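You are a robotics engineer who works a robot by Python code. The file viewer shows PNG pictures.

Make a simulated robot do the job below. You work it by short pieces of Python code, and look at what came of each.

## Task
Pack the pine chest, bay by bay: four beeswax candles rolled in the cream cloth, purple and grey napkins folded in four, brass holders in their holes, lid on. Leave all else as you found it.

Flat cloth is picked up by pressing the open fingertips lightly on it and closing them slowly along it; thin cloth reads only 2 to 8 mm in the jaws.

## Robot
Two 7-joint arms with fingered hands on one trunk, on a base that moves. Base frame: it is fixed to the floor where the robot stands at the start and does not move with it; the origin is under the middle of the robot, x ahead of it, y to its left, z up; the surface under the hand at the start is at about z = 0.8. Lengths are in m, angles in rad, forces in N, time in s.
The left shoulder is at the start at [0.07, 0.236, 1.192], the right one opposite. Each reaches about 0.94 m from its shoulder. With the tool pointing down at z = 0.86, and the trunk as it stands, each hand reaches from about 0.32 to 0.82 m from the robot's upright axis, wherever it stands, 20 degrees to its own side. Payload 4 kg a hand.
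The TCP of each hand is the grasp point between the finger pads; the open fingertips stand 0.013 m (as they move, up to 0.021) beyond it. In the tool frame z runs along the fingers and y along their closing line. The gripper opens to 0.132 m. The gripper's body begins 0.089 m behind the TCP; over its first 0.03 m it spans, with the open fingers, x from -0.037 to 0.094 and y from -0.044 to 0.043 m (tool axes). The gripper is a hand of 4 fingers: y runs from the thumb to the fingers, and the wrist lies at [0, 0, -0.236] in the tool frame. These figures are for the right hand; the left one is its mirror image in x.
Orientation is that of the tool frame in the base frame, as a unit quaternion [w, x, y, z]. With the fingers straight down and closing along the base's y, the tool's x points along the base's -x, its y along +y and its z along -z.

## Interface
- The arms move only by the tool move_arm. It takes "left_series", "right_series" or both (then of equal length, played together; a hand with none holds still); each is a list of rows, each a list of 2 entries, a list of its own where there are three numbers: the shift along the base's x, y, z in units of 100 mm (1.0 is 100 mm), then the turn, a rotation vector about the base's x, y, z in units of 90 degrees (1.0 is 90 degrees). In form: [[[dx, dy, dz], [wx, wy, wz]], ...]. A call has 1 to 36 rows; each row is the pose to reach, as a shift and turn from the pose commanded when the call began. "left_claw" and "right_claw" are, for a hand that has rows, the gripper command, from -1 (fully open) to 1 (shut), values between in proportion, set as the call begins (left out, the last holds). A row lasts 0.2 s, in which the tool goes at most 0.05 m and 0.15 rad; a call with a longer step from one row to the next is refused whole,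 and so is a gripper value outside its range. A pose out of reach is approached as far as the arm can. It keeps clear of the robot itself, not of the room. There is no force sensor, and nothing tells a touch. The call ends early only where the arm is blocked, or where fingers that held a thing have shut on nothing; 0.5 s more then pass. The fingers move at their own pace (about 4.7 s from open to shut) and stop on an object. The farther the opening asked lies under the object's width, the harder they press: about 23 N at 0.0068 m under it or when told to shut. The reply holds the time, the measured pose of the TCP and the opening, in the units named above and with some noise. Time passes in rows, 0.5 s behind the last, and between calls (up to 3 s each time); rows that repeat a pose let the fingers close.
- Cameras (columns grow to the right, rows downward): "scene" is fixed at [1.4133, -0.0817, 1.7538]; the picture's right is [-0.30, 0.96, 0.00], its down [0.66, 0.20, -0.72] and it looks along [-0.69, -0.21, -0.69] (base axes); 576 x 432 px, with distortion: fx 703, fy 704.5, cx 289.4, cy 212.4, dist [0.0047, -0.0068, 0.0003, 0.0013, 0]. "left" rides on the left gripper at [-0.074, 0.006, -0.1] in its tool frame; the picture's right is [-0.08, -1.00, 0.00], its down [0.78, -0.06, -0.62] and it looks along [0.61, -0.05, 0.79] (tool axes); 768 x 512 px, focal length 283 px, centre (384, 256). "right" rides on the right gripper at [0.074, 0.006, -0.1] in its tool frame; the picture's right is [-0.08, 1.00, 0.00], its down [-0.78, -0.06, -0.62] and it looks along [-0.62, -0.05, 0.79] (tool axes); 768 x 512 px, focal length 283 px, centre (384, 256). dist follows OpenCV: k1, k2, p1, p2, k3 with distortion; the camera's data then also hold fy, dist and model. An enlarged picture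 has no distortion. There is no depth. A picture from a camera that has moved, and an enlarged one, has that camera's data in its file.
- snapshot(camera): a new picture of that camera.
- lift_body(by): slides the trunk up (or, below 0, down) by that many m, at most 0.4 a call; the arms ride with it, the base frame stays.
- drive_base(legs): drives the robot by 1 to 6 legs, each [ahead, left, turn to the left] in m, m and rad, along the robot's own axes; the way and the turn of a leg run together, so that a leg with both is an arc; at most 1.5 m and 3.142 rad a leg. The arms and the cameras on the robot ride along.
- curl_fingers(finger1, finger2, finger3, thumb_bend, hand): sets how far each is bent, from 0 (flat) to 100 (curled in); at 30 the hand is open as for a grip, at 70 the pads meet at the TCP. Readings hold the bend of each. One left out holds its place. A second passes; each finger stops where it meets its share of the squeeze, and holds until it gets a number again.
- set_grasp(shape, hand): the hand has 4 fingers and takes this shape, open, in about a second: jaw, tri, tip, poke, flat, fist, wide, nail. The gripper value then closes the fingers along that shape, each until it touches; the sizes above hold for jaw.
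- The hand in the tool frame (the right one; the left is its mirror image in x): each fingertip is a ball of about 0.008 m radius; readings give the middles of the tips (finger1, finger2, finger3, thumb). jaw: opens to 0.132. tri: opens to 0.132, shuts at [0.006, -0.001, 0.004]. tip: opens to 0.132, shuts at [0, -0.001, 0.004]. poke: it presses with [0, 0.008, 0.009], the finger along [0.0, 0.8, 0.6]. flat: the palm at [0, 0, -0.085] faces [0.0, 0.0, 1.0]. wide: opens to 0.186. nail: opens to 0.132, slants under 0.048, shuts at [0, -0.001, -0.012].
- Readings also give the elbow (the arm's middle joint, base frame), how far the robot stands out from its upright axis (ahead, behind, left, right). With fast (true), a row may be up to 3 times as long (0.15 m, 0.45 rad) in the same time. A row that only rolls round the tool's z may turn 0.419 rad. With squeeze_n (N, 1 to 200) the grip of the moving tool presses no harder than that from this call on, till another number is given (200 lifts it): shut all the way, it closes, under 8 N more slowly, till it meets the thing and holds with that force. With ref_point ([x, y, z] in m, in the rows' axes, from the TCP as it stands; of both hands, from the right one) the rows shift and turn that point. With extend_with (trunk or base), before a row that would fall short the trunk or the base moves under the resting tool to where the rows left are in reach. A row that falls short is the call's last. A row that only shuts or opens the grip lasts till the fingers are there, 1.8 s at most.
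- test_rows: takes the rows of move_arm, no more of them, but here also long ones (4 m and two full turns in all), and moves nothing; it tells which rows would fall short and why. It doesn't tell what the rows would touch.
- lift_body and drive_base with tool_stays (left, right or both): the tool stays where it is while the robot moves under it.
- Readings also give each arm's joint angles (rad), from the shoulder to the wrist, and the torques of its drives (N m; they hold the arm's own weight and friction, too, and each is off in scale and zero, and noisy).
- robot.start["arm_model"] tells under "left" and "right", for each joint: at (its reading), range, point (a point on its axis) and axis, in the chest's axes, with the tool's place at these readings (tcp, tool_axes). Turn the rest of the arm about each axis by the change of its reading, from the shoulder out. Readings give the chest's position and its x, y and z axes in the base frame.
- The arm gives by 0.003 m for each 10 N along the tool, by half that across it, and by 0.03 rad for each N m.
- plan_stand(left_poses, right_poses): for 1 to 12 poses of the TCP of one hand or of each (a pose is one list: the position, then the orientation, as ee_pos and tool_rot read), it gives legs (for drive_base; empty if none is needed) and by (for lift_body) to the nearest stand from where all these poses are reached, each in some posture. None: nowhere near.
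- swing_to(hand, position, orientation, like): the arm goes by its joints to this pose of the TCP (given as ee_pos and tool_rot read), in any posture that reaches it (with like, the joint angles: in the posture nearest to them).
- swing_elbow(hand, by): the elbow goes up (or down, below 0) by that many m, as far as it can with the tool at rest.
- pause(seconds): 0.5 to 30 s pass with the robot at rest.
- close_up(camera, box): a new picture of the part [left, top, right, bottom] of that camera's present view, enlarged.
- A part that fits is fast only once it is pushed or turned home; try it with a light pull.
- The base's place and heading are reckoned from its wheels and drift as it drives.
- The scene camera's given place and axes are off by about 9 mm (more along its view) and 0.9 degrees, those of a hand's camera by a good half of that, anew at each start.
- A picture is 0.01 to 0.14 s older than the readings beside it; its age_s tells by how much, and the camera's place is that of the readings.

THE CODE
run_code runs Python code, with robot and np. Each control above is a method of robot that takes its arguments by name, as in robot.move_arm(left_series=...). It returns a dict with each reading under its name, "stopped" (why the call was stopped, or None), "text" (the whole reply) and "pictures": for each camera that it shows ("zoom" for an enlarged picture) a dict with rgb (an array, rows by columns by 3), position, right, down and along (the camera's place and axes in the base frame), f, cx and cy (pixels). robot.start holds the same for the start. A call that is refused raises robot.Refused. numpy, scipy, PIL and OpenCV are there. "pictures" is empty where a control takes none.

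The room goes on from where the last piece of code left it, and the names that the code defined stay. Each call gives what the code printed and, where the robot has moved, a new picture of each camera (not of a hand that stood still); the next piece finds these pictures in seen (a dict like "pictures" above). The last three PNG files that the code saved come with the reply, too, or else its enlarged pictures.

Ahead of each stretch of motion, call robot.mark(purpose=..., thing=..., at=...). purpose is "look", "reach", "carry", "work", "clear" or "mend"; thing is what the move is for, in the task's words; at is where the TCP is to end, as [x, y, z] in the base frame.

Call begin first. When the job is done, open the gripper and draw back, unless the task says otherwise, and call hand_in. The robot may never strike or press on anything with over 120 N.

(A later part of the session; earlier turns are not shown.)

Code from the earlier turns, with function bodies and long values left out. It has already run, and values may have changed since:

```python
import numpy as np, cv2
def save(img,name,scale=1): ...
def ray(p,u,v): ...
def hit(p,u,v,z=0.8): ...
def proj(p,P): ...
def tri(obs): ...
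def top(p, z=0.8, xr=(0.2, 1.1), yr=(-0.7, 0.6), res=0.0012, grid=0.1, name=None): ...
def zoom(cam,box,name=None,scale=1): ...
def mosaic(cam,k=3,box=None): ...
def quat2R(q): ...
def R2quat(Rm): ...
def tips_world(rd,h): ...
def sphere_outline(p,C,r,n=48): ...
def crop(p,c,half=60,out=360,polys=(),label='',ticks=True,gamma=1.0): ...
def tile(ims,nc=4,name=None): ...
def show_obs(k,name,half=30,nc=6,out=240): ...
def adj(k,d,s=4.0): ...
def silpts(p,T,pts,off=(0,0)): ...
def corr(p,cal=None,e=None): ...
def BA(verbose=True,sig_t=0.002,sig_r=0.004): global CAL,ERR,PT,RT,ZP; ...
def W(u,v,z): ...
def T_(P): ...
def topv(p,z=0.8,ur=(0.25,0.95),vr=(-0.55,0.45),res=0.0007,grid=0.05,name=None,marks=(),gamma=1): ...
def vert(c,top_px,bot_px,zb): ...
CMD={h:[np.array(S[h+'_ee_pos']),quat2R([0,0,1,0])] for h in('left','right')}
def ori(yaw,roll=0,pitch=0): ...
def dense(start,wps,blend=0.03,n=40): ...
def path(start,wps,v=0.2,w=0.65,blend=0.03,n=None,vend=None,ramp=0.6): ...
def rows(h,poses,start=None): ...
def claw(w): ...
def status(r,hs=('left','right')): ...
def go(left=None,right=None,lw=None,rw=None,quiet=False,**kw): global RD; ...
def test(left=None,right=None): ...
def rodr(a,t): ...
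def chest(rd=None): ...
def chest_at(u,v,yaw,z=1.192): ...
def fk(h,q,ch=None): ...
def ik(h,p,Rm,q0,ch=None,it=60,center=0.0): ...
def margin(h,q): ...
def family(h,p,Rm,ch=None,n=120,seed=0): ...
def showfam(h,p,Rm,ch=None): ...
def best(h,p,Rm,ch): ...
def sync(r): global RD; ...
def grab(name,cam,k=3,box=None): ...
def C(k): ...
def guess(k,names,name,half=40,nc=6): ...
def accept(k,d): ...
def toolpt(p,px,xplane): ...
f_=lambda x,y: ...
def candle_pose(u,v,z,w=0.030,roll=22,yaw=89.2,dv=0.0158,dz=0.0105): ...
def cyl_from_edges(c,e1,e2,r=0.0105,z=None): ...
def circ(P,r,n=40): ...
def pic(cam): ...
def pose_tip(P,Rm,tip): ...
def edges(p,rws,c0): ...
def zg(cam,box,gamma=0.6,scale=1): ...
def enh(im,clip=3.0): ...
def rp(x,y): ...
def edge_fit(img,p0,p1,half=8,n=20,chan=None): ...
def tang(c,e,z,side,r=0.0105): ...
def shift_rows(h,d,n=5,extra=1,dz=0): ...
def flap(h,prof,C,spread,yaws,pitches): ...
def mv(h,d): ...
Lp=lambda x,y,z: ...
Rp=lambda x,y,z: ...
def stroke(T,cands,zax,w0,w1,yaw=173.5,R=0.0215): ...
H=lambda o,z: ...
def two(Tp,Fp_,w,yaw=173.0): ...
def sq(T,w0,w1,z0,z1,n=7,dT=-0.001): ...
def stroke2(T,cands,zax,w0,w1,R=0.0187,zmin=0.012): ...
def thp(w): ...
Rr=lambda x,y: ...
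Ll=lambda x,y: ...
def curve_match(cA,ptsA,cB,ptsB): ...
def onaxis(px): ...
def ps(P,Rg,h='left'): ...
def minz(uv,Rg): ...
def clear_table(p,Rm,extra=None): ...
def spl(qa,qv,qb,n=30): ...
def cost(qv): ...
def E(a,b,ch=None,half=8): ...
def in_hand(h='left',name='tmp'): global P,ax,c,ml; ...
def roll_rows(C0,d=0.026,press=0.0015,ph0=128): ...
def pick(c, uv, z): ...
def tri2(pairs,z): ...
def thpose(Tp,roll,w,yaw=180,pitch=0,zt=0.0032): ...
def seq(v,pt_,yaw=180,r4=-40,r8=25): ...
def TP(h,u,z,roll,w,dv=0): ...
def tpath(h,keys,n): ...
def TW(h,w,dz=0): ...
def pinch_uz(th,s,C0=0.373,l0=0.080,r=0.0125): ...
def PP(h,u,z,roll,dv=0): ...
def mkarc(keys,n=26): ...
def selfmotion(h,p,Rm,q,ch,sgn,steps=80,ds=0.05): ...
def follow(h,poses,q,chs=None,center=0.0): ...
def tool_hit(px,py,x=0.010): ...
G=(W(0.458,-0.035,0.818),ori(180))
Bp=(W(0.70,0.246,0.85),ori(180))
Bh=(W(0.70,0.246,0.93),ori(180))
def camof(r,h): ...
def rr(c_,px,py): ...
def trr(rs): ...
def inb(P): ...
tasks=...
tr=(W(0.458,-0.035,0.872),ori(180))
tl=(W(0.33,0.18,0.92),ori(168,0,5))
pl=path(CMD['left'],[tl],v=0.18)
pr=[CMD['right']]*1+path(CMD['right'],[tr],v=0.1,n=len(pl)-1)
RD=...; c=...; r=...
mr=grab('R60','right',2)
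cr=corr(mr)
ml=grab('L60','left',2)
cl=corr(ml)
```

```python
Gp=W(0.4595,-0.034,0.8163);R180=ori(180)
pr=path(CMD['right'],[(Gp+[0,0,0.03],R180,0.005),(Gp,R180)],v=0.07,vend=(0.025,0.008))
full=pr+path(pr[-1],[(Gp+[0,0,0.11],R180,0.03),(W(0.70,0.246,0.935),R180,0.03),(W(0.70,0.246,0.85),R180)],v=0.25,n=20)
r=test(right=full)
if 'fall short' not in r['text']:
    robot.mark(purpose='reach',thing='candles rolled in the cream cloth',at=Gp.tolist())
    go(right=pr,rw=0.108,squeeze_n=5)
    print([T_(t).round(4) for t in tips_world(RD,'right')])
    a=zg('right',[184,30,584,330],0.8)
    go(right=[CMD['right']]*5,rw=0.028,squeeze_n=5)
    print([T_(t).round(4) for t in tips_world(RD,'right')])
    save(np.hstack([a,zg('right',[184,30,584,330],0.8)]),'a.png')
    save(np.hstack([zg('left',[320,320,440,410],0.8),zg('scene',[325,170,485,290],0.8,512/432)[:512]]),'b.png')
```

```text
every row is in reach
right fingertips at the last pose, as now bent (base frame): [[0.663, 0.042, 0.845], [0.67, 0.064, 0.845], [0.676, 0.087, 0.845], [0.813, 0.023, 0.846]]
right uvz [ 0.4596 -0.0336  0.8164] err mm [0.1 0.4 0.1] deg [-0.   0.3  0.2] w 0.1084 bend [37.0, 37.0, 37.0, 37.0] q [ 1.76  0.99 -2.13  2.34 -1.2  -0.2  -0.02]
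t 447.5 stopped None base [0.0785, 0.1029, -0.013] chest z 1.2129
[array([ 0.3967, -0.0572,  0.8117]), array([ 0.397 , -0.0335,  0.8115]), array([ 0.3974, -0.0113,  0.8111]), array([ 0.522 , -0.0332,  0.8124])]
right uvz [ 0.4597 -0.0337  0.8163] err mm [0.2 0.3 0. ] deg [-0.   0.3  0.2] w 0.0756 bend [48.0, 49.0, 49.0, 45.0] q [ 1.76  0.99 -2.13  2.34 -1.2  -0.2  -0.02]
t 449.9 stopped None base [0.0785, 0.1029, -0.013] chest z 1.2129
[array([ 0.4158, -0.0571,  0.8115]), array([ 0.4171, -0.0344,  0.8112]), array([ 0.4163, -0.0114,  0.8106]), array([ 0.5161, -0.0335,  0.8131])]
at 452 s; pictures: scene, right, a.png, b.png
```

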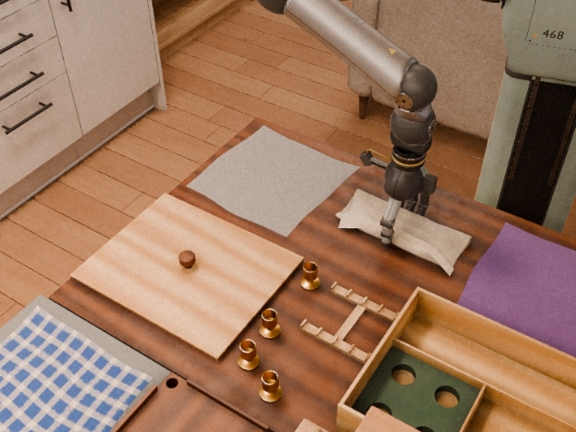

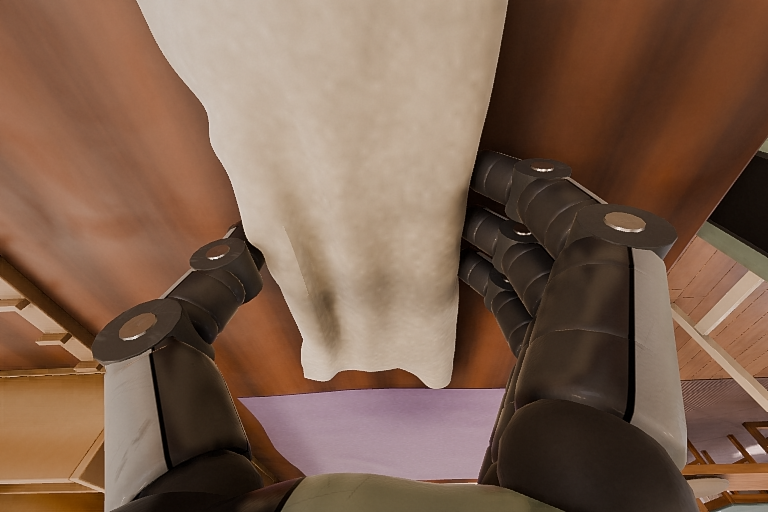

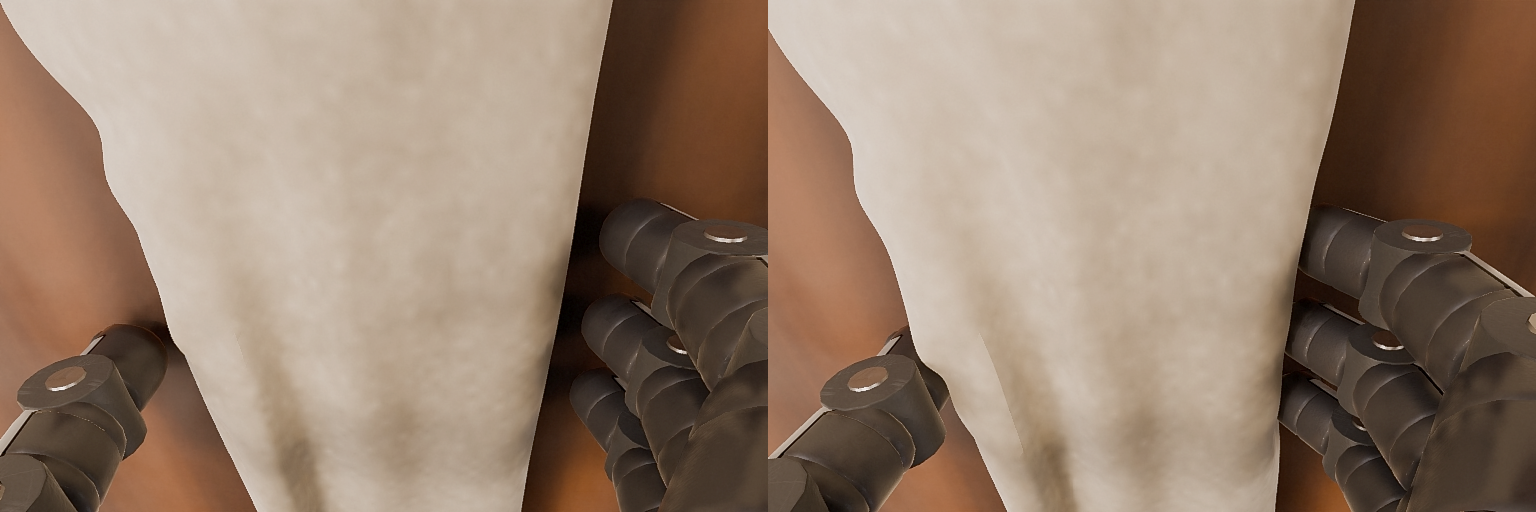

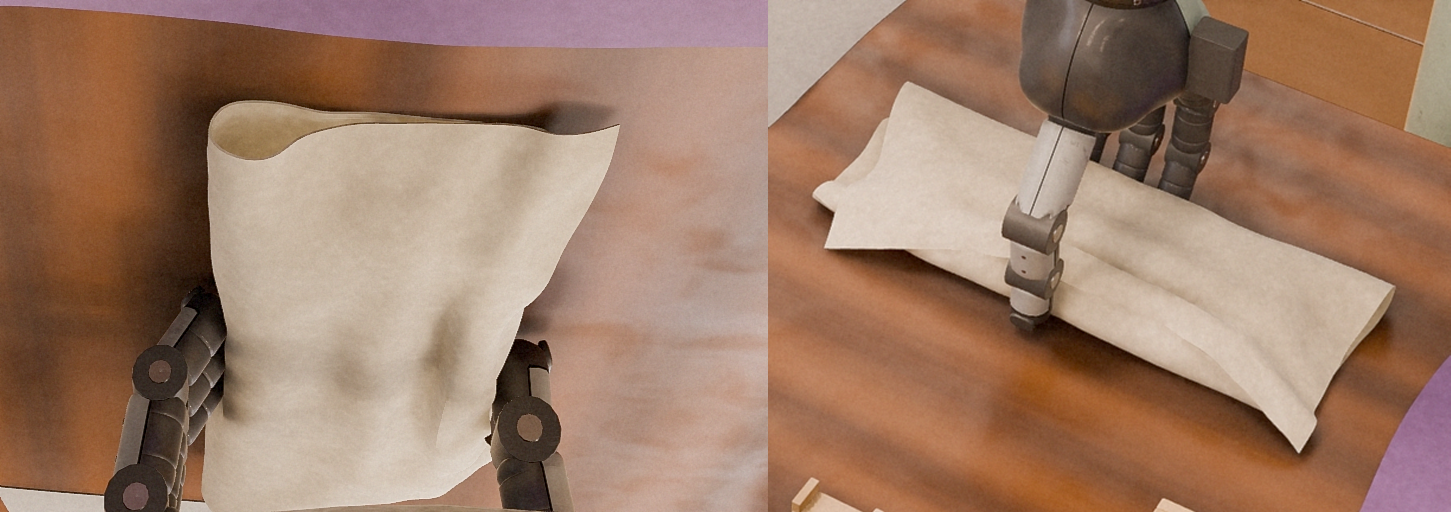

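```python
robot.mark(purpose='carry',thing='candles rolled in the cream cloth',at=W(0.70,0.246,0.85).tolist())
p0=CMD['right'][0]
hs=[0.001,0.0025,0.004,0.0058,0.0076,0.0094,0.011,0.0125,0.014,0.0152,0.0163,0.0173,0.018]
go(right=[(p0+[0,0,h_],R180) for h_ in hs])
tw=tips_world(RD,'right');print([T_(t).round(4) for t in tw],'gap',np.linalg.norm(tw[1]-tw[3])-0.0165)
save(np.hstack([zg('left',[320,320,440,410],0.8),zg('scene',[325,170,485,290],0.8,512/432)[:512]]),'b.png')
```

```text
right uvz [ 0.4595 -0.0332  0.8357] err mm [-0.   0.8  1.4] deg [0.1 0.2 0.2] w 0.0676 bend [51.0, 52.0, 52.0, 48.0] q [ 1.8   1.   -2.1   2.37 -1.24 -0.15  0.  ]
t 455.9 stopped None base [0.0785, 0.1029, -0.013] chest z 1.2129
[array([ 0.421 , -0.0559,  0.8309]), array([ 0.4216, -0.0336,  0.8307]), array([ 0.4228, -0.0094,  0.8316]), array([ 0.5072, -0.0333,  0.8329])] gap 0.06903660035329903
at 456 s; pictures: scene, right, b.png
```

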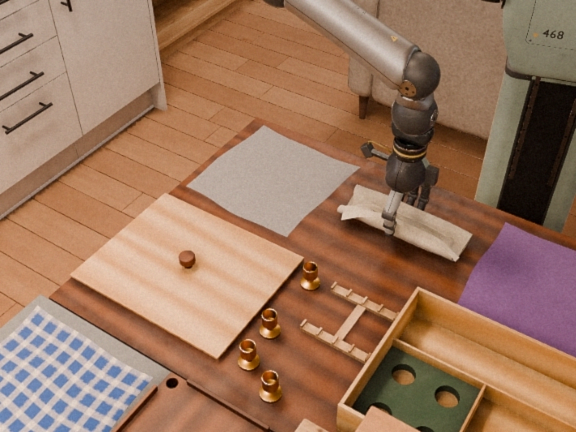

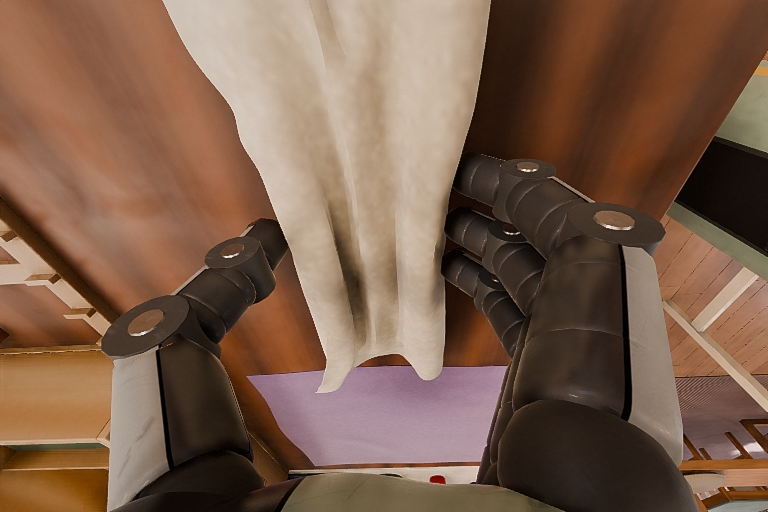

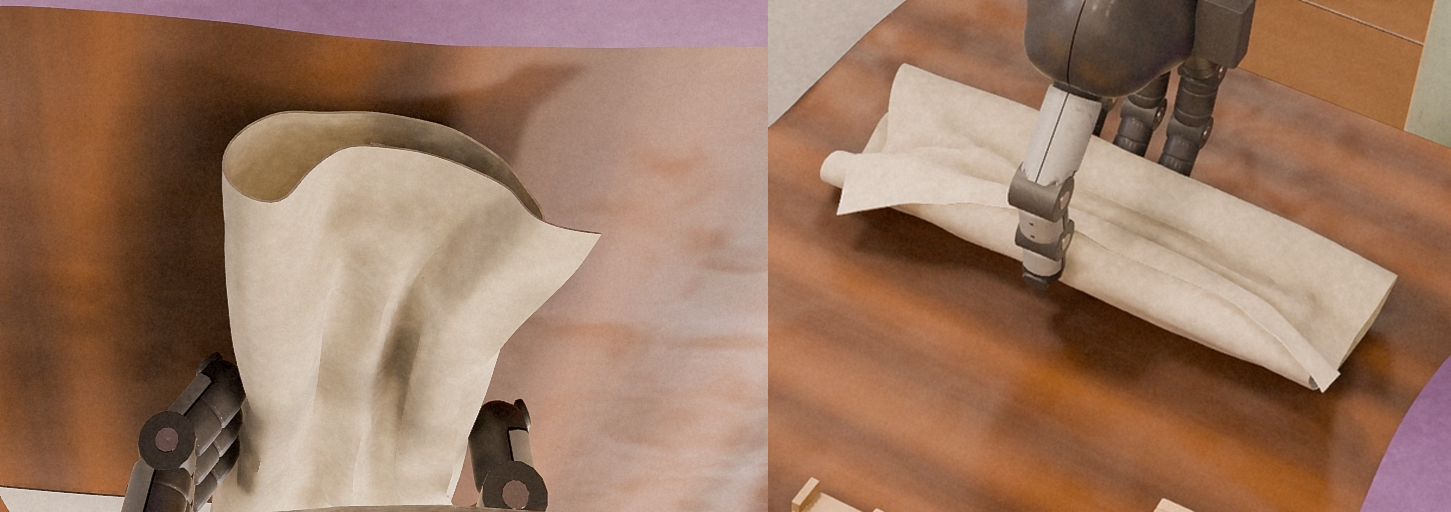

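```python
p0=CMD['right'][0]
go(right=[(p0+[0,0,h_],R180) for h_ in (0.001,0.002,0.003,0.004,0.005,0.0058,0.0064)],rw=0.028,squeeze_n=7)
tw=tips_world(RD,'right');print([T_(t).round(4) for t in tw],'gap',np.linalg.norm(tw[1]-tw[3])-0.0165)
save(np.hstack([zg('left',[320,320,440,410],0.8),zg('scene',[325,170,485,290],0.8,512/432)[:512]]),'b.png')
```

```text
right uvz [ 0.4594 -0.0331  0.8412] err mm [-0.1  0.9  0.5] deg [0.  0.3 0.2] w 0.0392 bend [59.0, 60.0, 61.0, 56.0] q [ 1.83  1.   -2.12  2.37 -1.24 -0.13  0.01]
t 458.2 stopped None base [0.0785, 0.1029, -0.013] chest z 1.2128
[array([ 0.4334, -0.0564,  0.8367]), array([ 0.4344, -0.0328,  0.8366]), array([ 0.4357, -0.0101,  0.8369]), array([ 0.4913, -0.0333,  0.8383])] gap 0.04043487507670495
at 459 s; pictures: scene, right, b.png
```

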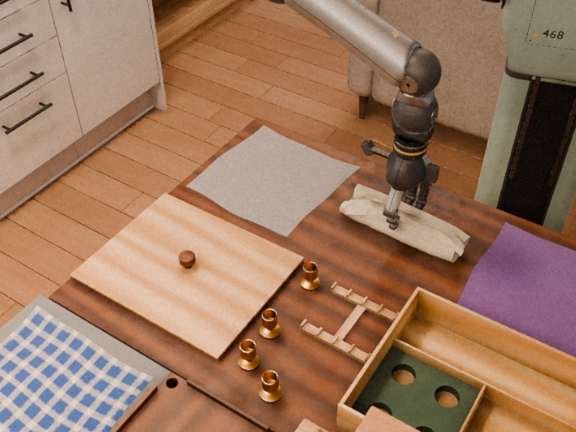

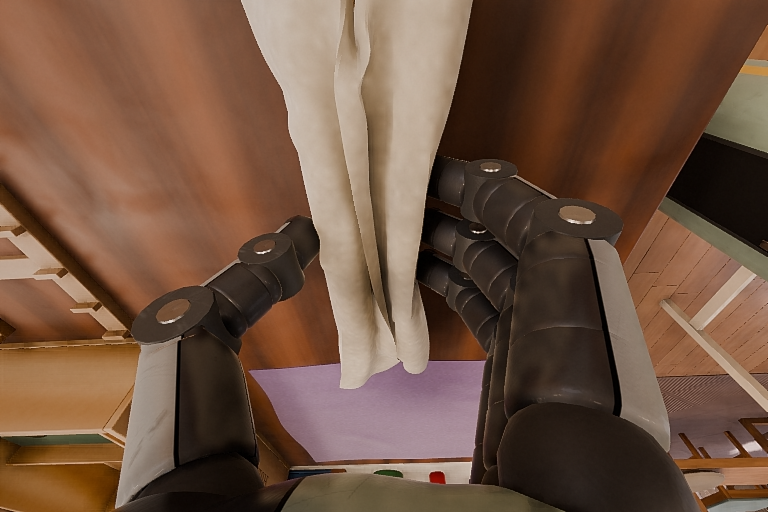

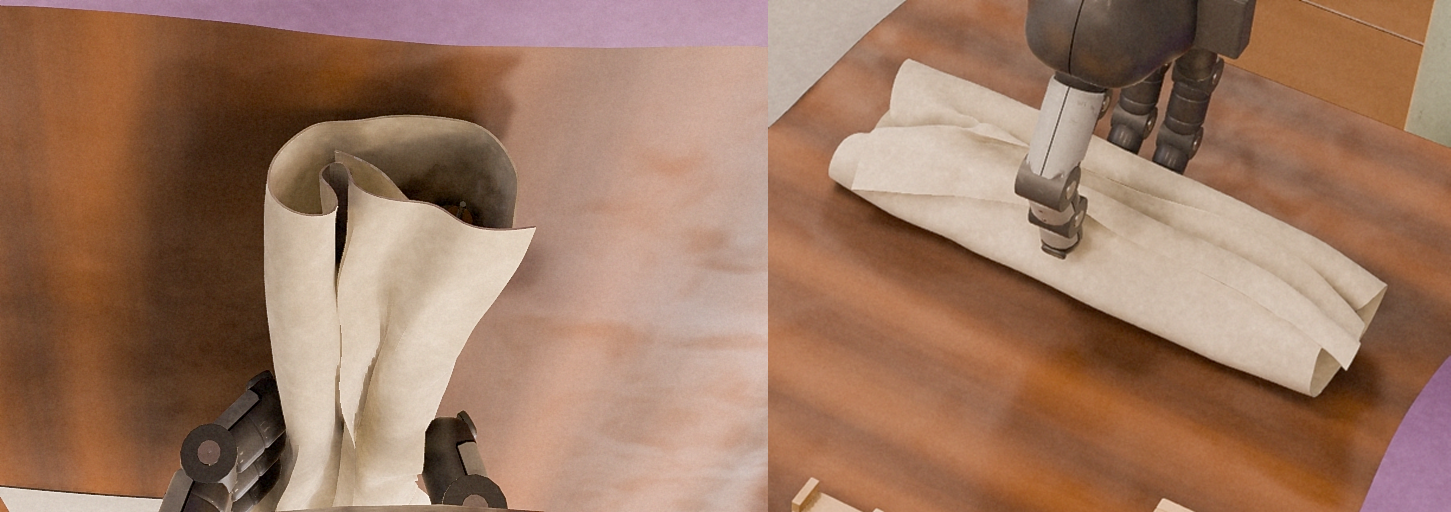

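```python
p0=CMD['right'][0]
go(right=path(CMD['right'],[(p0+[0,0,0.016],R180)],v=0.025,ramp=0.4))
tw=tips_world(RD,'right');print([T_(t).round(4) for t in tw],'gap',np.linalg.norm(tw[1]-tw[3])-0.0165)
ml=grab('l_now','left',6,[335,325,415,410]);cl=corr(ml);ms=grab('s_now','scene',4,[325,165,485,275]);c=corr(ms)
save(ml['rgb'],'a.png',1.6);save(ms['rgb'],'b.png',1.6)
save(topv(c,0.83,(0.38,0.54),(-0.18,0.14),0.0003,0.02),'c.png')
```

```text
time_s: 464.7
left_ee_pos: [0.5321, 0.2593, 0.921]
left_tool_rot: [-0.036, -0.602, 0.797, -0.025]
left_width: 0.0312
left_shape: tip
left_bend: [1.0, 61.0, 0.0, 60.0]
left_fingertips: [[-0.023, 0.1017, -0.0122], [0.0008, 0.0224, 0.0048], [0.0228, 0.102, -0.0119], [0.0004, -0.0249, 0.0032]]
left_joint angles: [2.011, 0.681, -2.063, 2.101, -1.145, 0.229, -0.449]
left_joint torques: [18.22, -2.69, 7.13, -1.65, 0.17, 0.0, 0.09]
left_elbow: [0.4211, 0.5321, 1.3222]
right_ee_pos: [0.4328, -0.1586, 0.8568]
right_tool_rot: [-0.001, -0.603, 0.798, 0.003]
right_width: 0.0288
right_shape: jaw
right_bend: [62.0, 62.0, 62.0, 61.0]
right_fingertips: [[0.0229, 0.0208, 0.0056], [0.0001, 0.022, 0.0046], [-0.0227, 0.0208, 0.0049], [-0.001, -0.0238, 0.0032]]
right_joint angles: [1.866, 1.007, -2.098, 2.395, -1.267, -0.089, 0.026]
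right_joint torques: [13.15, -2.46, 6.8, 0.95, -0.01, 0.04, -0.08]
right_elbow: [0.3479, -0.4139, 1.2589]
right joints allow a turn about the tool's z of: [2.967, -2.967]
trunk travel left (down, up): [-0.692, 0.248]
robot x, y, heading: [0.0785, 0.1029, -0.013]
stands out: [0.52, 0.29, 0.51, 0.59]
chest position: [0.0841, 0.1032, 1.2128]
chest axes: [[0.9999, -0.0117, -0.0032], [0.0117, 0.9999, 0.0004], [0.0032, -0.0004, 1.0]]
stopped in row 6 (right hand): the held thing left the tool; the commanded pose is now the measured one
right uvz [ 0.4598 -0.0332  0.8568] err mm [0.3 0.8 0.1] deg [0.1 0.3 0.2] w 0.0288 bend [62.0, 62.0, 62.0, 61.0] q [ 1.87  1.01 -2.1   2.4  -1.27 -0.09  0.03]
t 464.7 stopped stopped in row 6 (right hand): the held thing left the tool; the commanded pose is now the measured one base [0.0785, 0.1029, -0.013] chest z 1.2128
[array([ 0.439 , -0.0561,  0.8513]), array([ 0.4377, -0.0333,  0.8523]), array([ 0.4389, -0.0105,  0.8521]), array([ 0.4835, -0.0321,  0.8535])] gap 0.029334593922058498
at 465 s; pictures: scene, right, a.png, b.png, c.png
```

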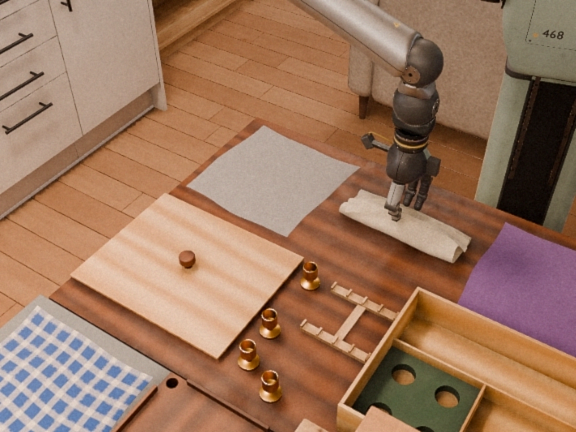

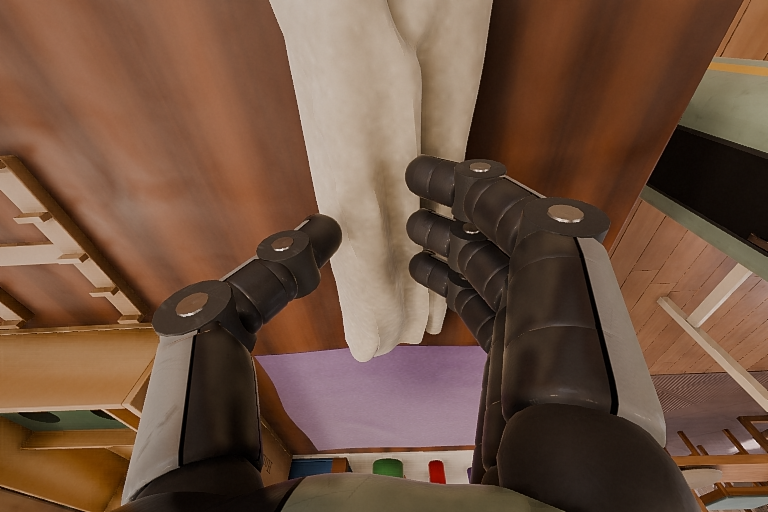

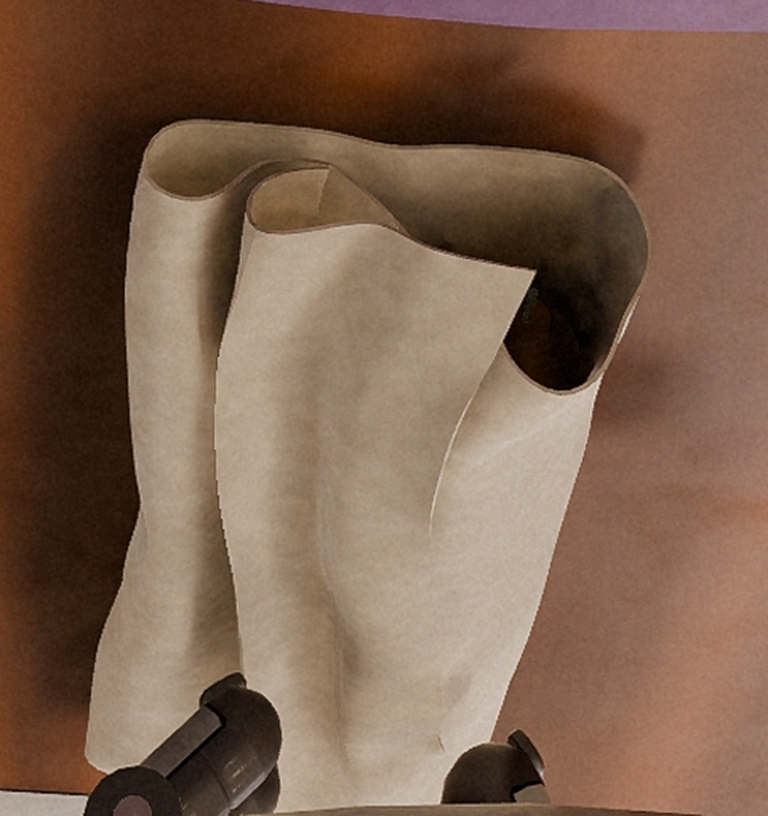

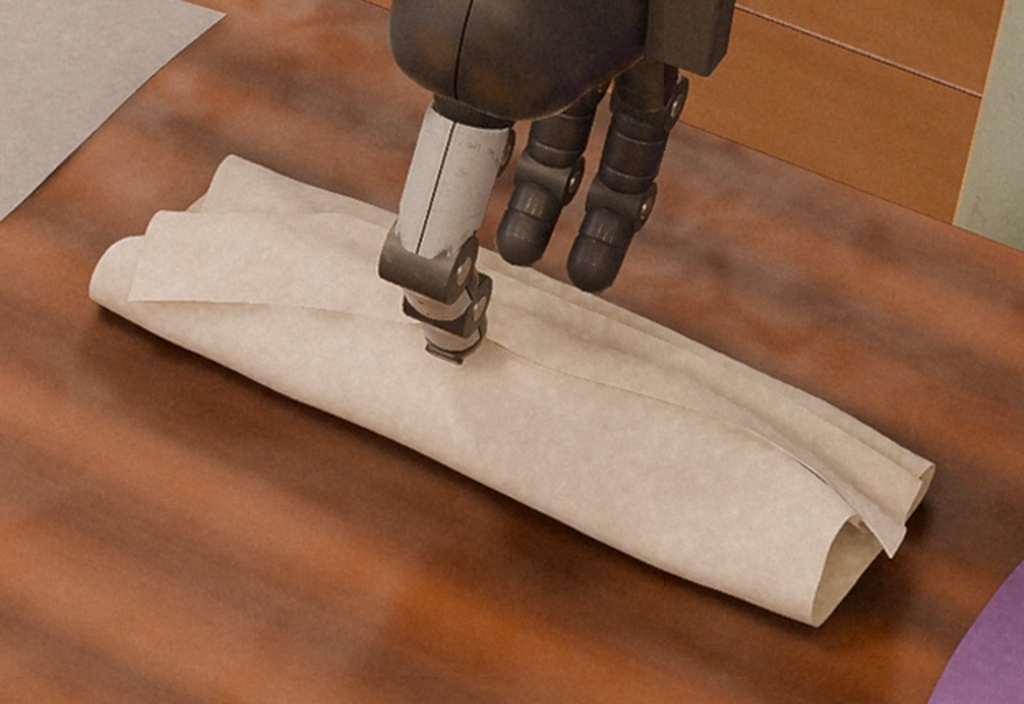

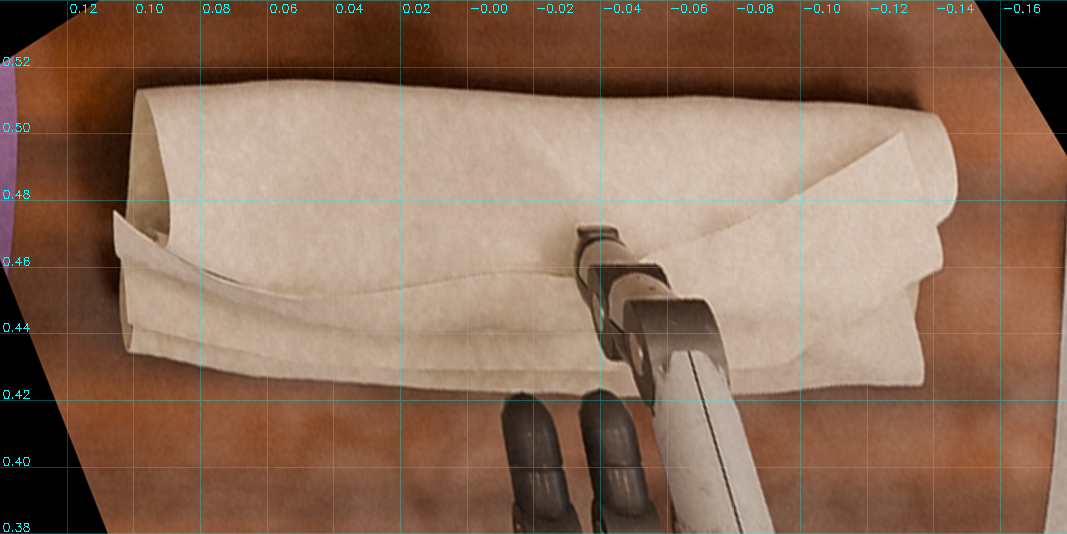

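```python
sync(RD)
save(zg('left',[372,335,412,375],0.35,1.4),'a.png')
mr=grab('R61','right',3,[230,0,530,380]);cr=corr(mr)
save(topv(cr,0.815,(0.39,0.52),(-0.14,0.13),0.00025,0.01,gamma=1.5),'b.png')
save(zg('scene',[435,222,485,272],0.5,1.6),'c.png')
```

```text
at 465 s; pictures: a.png, b.png, c.png
```

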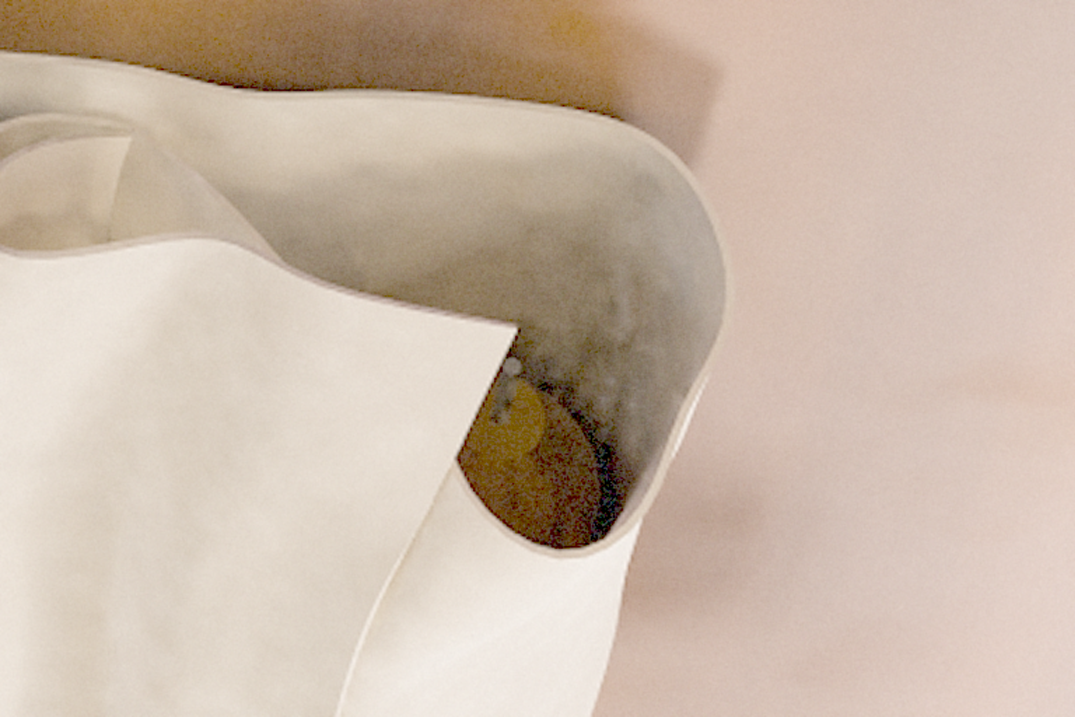

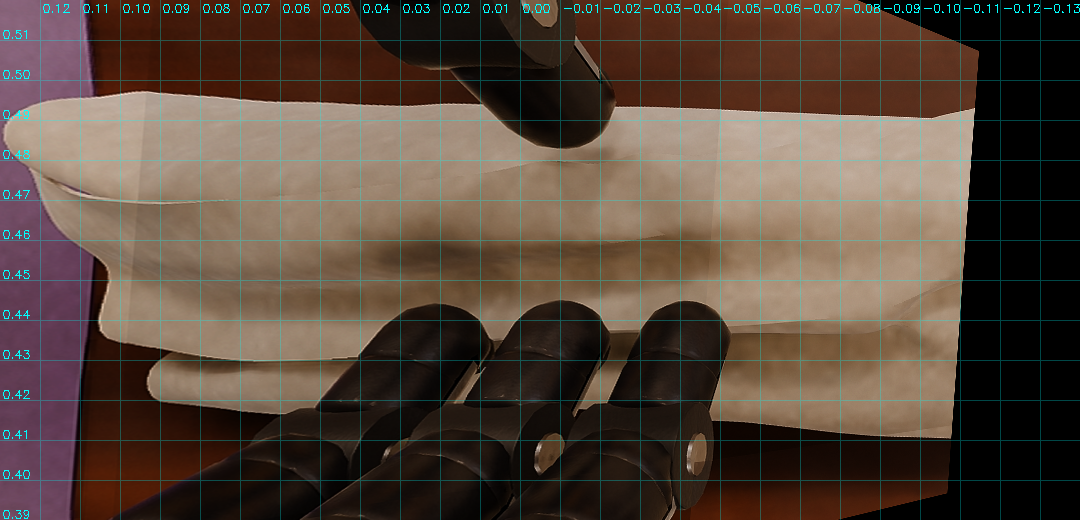

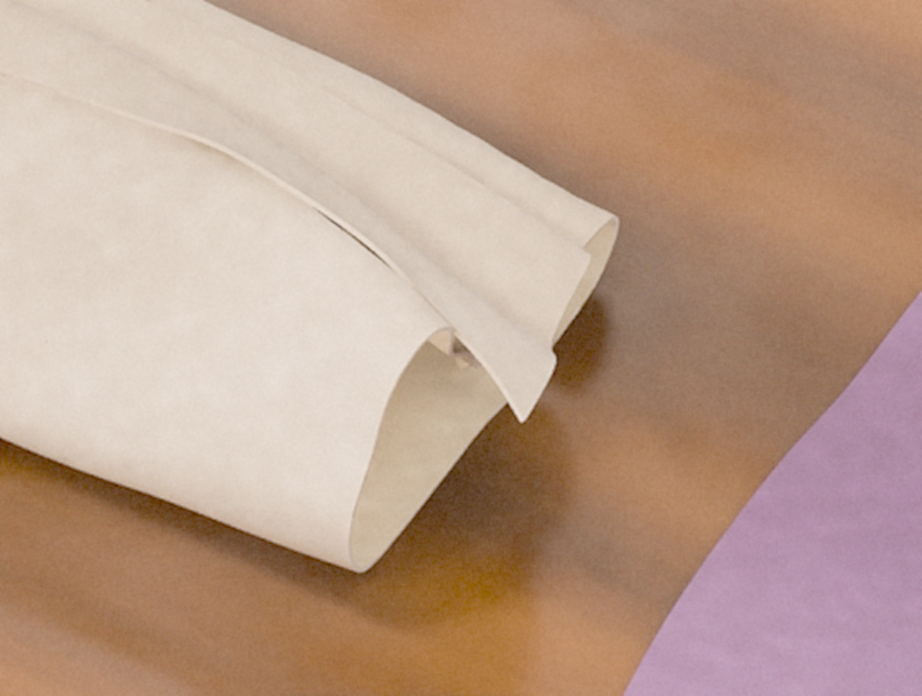

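```python
zl=zoom('left',[372,335,412,375]);
try:
    czl=corr(dict(zl,cam='left')) if 'cam' not in zl else corr(zl)
except Exception as e: print('err',e);czl=None
ml=grab('L61','left',6,[335,325,415,410]);cl=corr(ml)
im=(255*(ml['rgb']/255.)**0.4).astype(np.uint8);save(im,'a.png',2)
def onv(c_,px,py,v):
    o,d=np.array(c_['position']),ray(c_,px,py)
    if isinstance(d,tuple): d=d[1]
    o_,d_=T_(o),T_(d);return o_+d_*(v-o_[1])/d_[1]
for nm,(px,py),v in(('wick tip',(535/1.6,292/1.6),0.066),('wick tip',(535/1.6,292/1.6),0.072),('far-bottom rim',(600/1.6,158/1.6),0.099),('top rim',(560/1.6,392/1.6),0.092),('near rim',(146/1.6,165/1.6),0.099),('near loop top',(205/1.6,200/1.6),0.099),('pleat',(248/1.6,212/1.6),0.10),('inner corner',(330/1.6,168/1.6),0.09),('outer corner',(534/1.6,270/1.6),0.105)):
    print(nm,onv(cl,px,py,v).round(4))
```

```text
wick tip [0.4766 0.066  0.8061]
wick tip [0.476  0.072  0.8092]
far-bottom rim [0.4836 0.099  0.8007]
top rim [0.4774 0.092  0.8354]
near rim [0.4136 0.099  0.8055]
near loop top [0.423  0.099  0.8109]
pleat [0.4297 0.1    0.8131]
inner corner [0.4419 0.09   0.7994]
outer corner [0.4725 0.105  0.8231]
at 465 s; pictures: a.png
```

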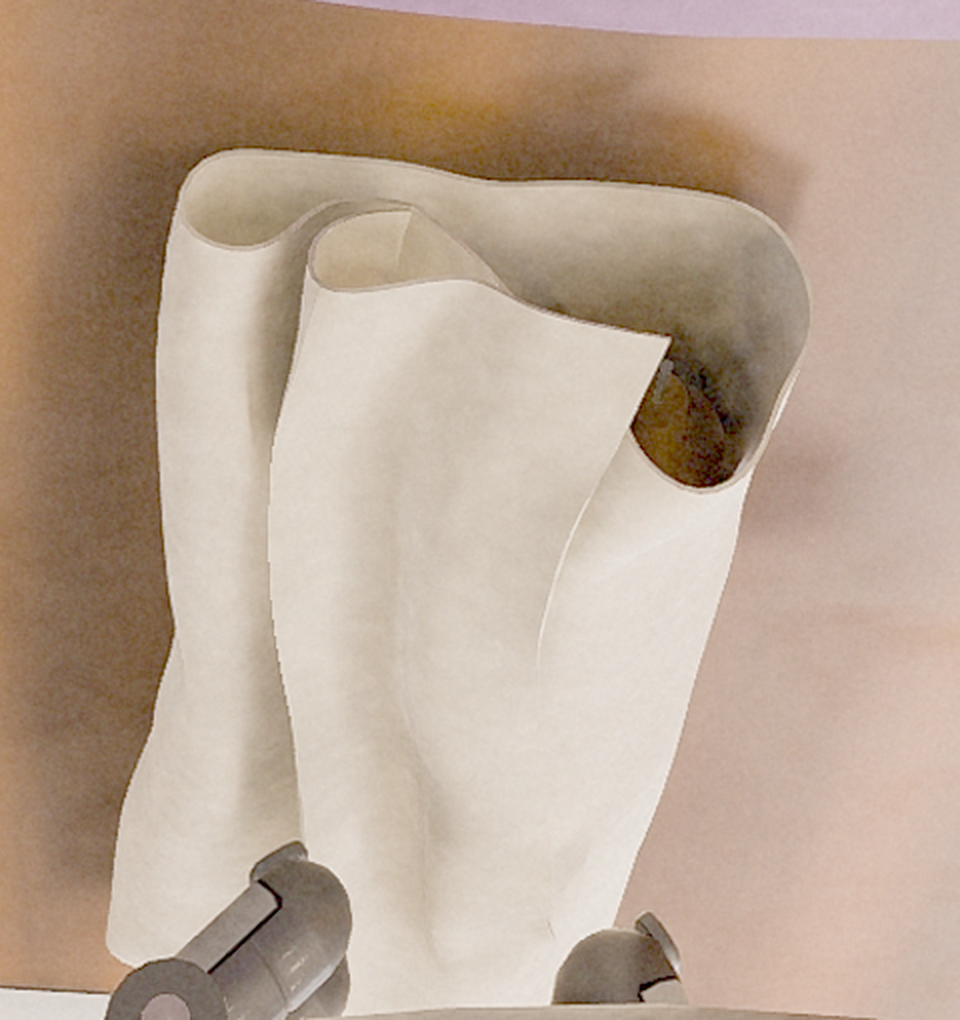

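```python
def HP(ut,zt,zf,w,v=-0.034):
    L=w+0.0165;roll=np.degrees(np.arcsin((zf-zt+0.001)/L))
    return pose_tip(W(ut,v,zt),ori(180,roll),np.array([0,-(w/2+0.009),0.004]))
a=HP(0.501,0.8255,0.8108,0.087)
robot.mark(purpose='mend',thing='candles rolled in the cream cloth',at=a[0].tolist())
pr=path(CMD['right'],[(CMD['right'][0]+W(-0.002,0,0.006),ori(180,-2),0.002),(a[0]+[0,0,0.042],ori(180,-7),0.004)],v=0.01,n=9,ramp=0.3)
pr+=path(pr[-1],[a],v=0.05,vend=(0.025,0.006),ramp=0.4)
r=test(right=pr)
if 'fall short' not in r['text']:
    go(right=pr,rw=0.087,squeeze_n=7)
    tw=tips_world(RD,'right');print([T_(t).round(4) for t in tw],'gap',np.linalg.norm(tw[1]-tw[3])-0.0165)
    save(np.hstack([zg('left',[320,320,440,410],0.8),zg('scene',[325,170,485,290],0.8,512/432)[:512]]),'b.png')
```

```text
every row is in reach
right fingertips at the last pose, as now bent (base frame): [[0.395, -0.173, 0.815], [0.402, -0.151, 0.815], [0.408, -0.128, 0.815], [0.445, -0.163, 0.822]]
right uvz [ 0.4487 -0.0345  0.8222] err mm [ 0.2 -0.5 -0.3] deg [ 0.1  0.2 -0.2] w 0.0864 bend [44.0, 44.0, 44.0, 44.0] q [ 1.66  1.01 -2.03  2.46 -1.3  -0.4   0.11]
t 468.7 stopped None base [0.0785, 0.103, -0.013] chest z 1.2134
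[array([ 0.398 , -0.0573,  0.8095]), array([ 0.3985, -0.0343,  0.8109]), array([ 0.3981, -0.0115,  0.8107]), array([ 0.5013, -0.0348,  0.8251])] gap 0.08730394982851086
at 469 s; pictures: scene, right, b.png
```

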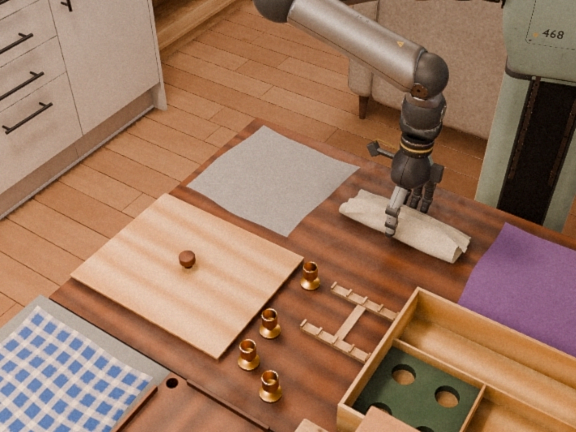

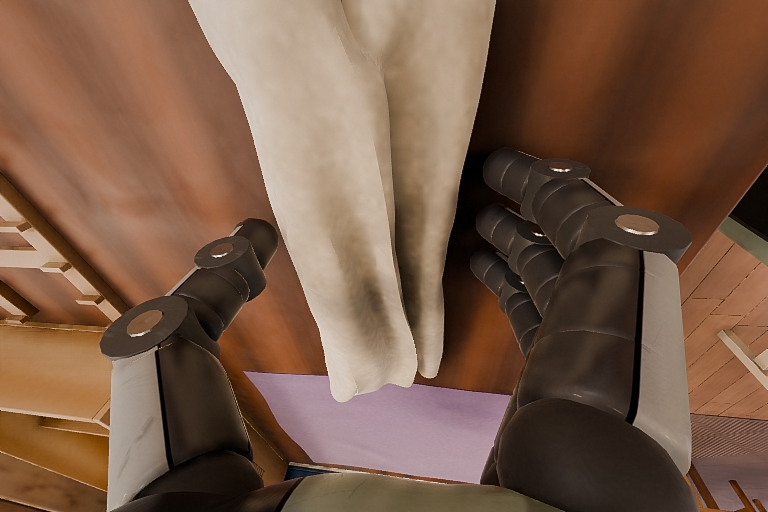

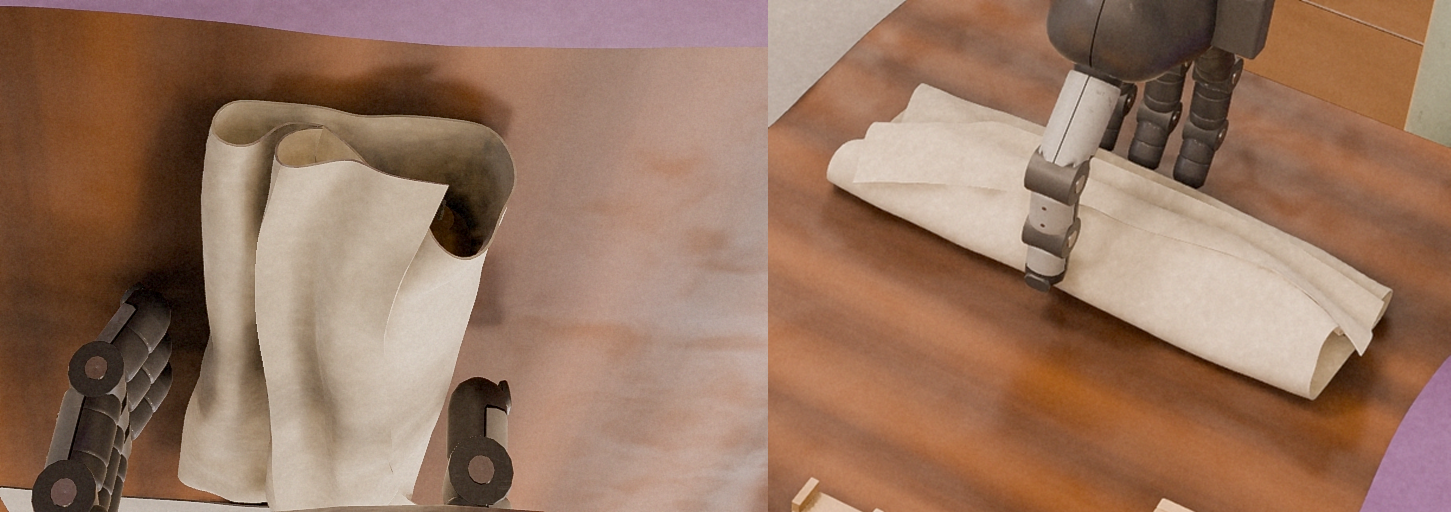

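```python
st=[(0.499,0.8255,0.8108,0.082),(0.497,0.8255,0.8108,0.077),(0.4955,0.8255,0.8108,0.072),(0.4945,0.8255,0.8112,0.068),(0.494,0.8255,0.813,0.0665),(0.494,0.8255,0.815,0.0655),(0.494,0.8255,0.817,0.064),(0.494,0.8255,0.819,0.062),(0.494,0.8257,0.821,0.0595),(0.494,0.826,0.8228,0.057),(0.4935,0.826,0.8243,0.054),(0.493,0.8263,0.8255,0.050),(0.4925,0.8265,0.8262,0.046),(0.492,0.8265,0.8265,0.042),(0.491,0.8265,0.8265,0.038)]
pr=[HP(*s_) for s_ in st]
r=test(right=pr)
if 'fall short' not in r['text']:
    robot.mark(purpose='work',thing='candles rolled in the cream cloth, gather in the hand',at=pr[-1][0].tolist())
    go(right=pr,rw=0.031,squeeze_n=7)
    tw=tips_world(RD,'right');print([T_(t).round(4) for t in tw],'gap',np.linalg.norm(tw[1]-tw[3])-0.0165)
    save(np.hstack([zg('left',[320,320,440,410],0.7),zg('scene',[325,170,485,290],0.8,512/432)[:512]]),'b.png')
```

```text
every row is in reach
right fingertips at the last pose, as now bent (base frame): [[0.379, -0.168, 0.826], [0.386, -0.146, 0.827], [0.393, -0.124, 0.827], [0.486, -0.175, 0.826]]
right uvz [ 0.4624 -0.0336  0.8327] err mm [-0.7  0.4  1.7] deg [-0.1  0.2 -0. ] w 0.0412 bend [60.0, 60.0, 61.0, 55.0] q [ 1.7   1.02 -1.99  2.33 -1.3  -0.15 -0.03]
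t 472.2 stopped None base [0.0785, 0.103, -0.013] chest z 1.2149
[array([ 0.4383, -0.0553,  0.8283]), array([ 0.4378, -0.0332,  0.8285]), array([ 0.438 , -0.0113,  0.8286]), array([ 0.4964, -0.0342,  0.8284])] gap 0.042118853622362805
at 472 s; pictures: scene, right, b.png
```

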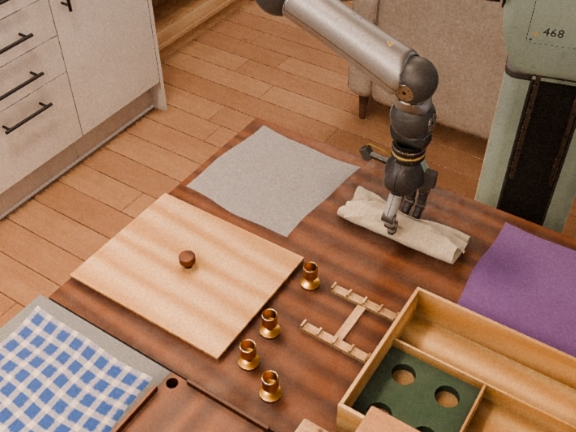

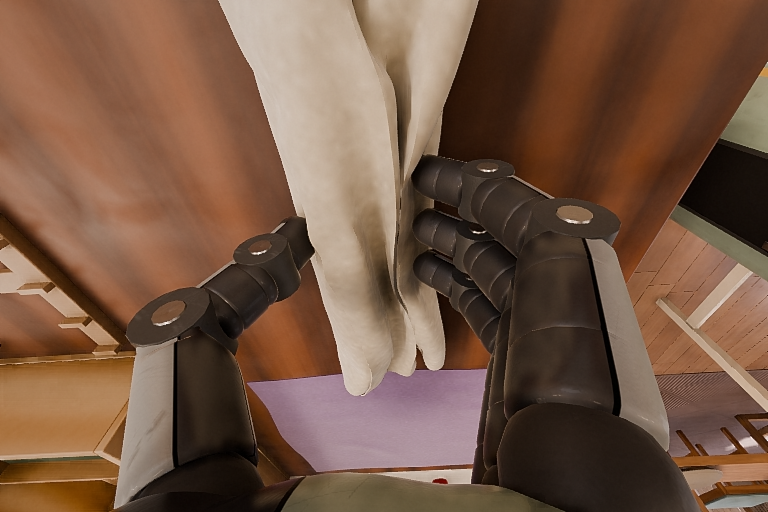

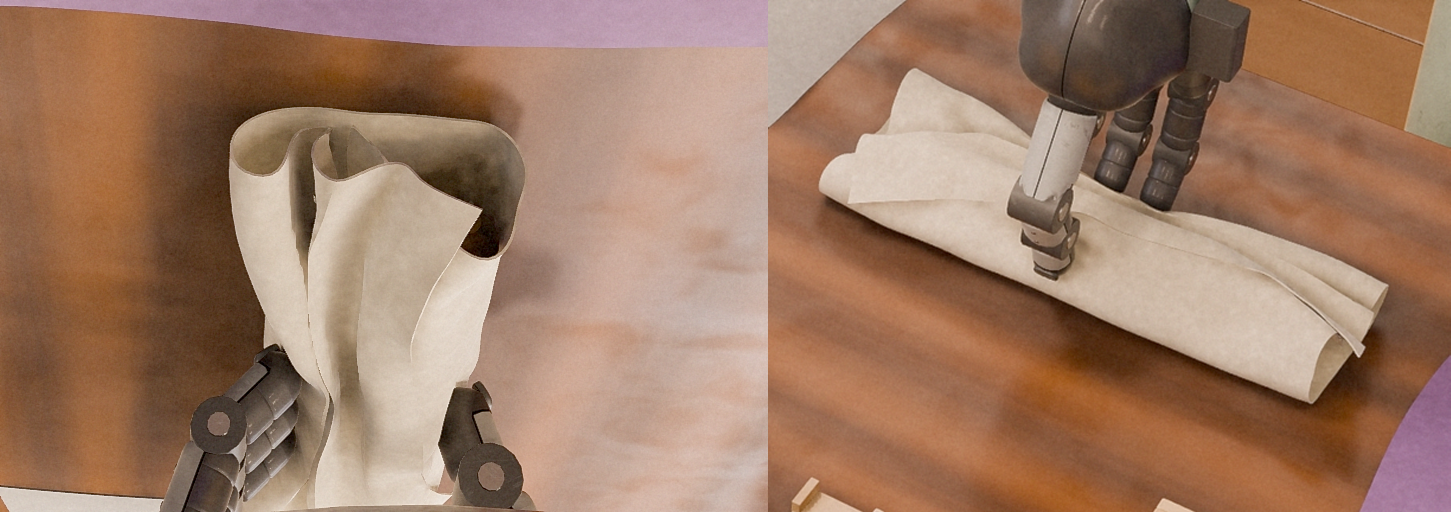

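```python
mr=grab('R62','right',3,[210,0,510,400]);cr=corr(mr)
save(topv(cr,0.8125,(0.39,0.53),(-0.14,0.13),0.00025,0.01,gamma=1.5,marks=[T_(t) for t in tips_world(RD,'right')]),'b.png')
ml=grab('L62','left',6,[335,325,415,412]);cl=corr(ml)
save((255*(ml['rgb']/255.)**0.7).astype(np.uint8),'a.png',2)
ms=grab('s_now','scene',4,[325,165,485,275]);c=corr(ms)
save(topv(c,0.8125,(0.38,0.54),(-0.18,0.14),0.0003,0.01),'c.png')
print(T_(cr['position']),T_(cl['position']))
```

```text
[ 0.456  -0.1014  0.9321] [0.4336 0.4789 1.0233]
at 472 s; pictures: b.png, a.png, c.png
```

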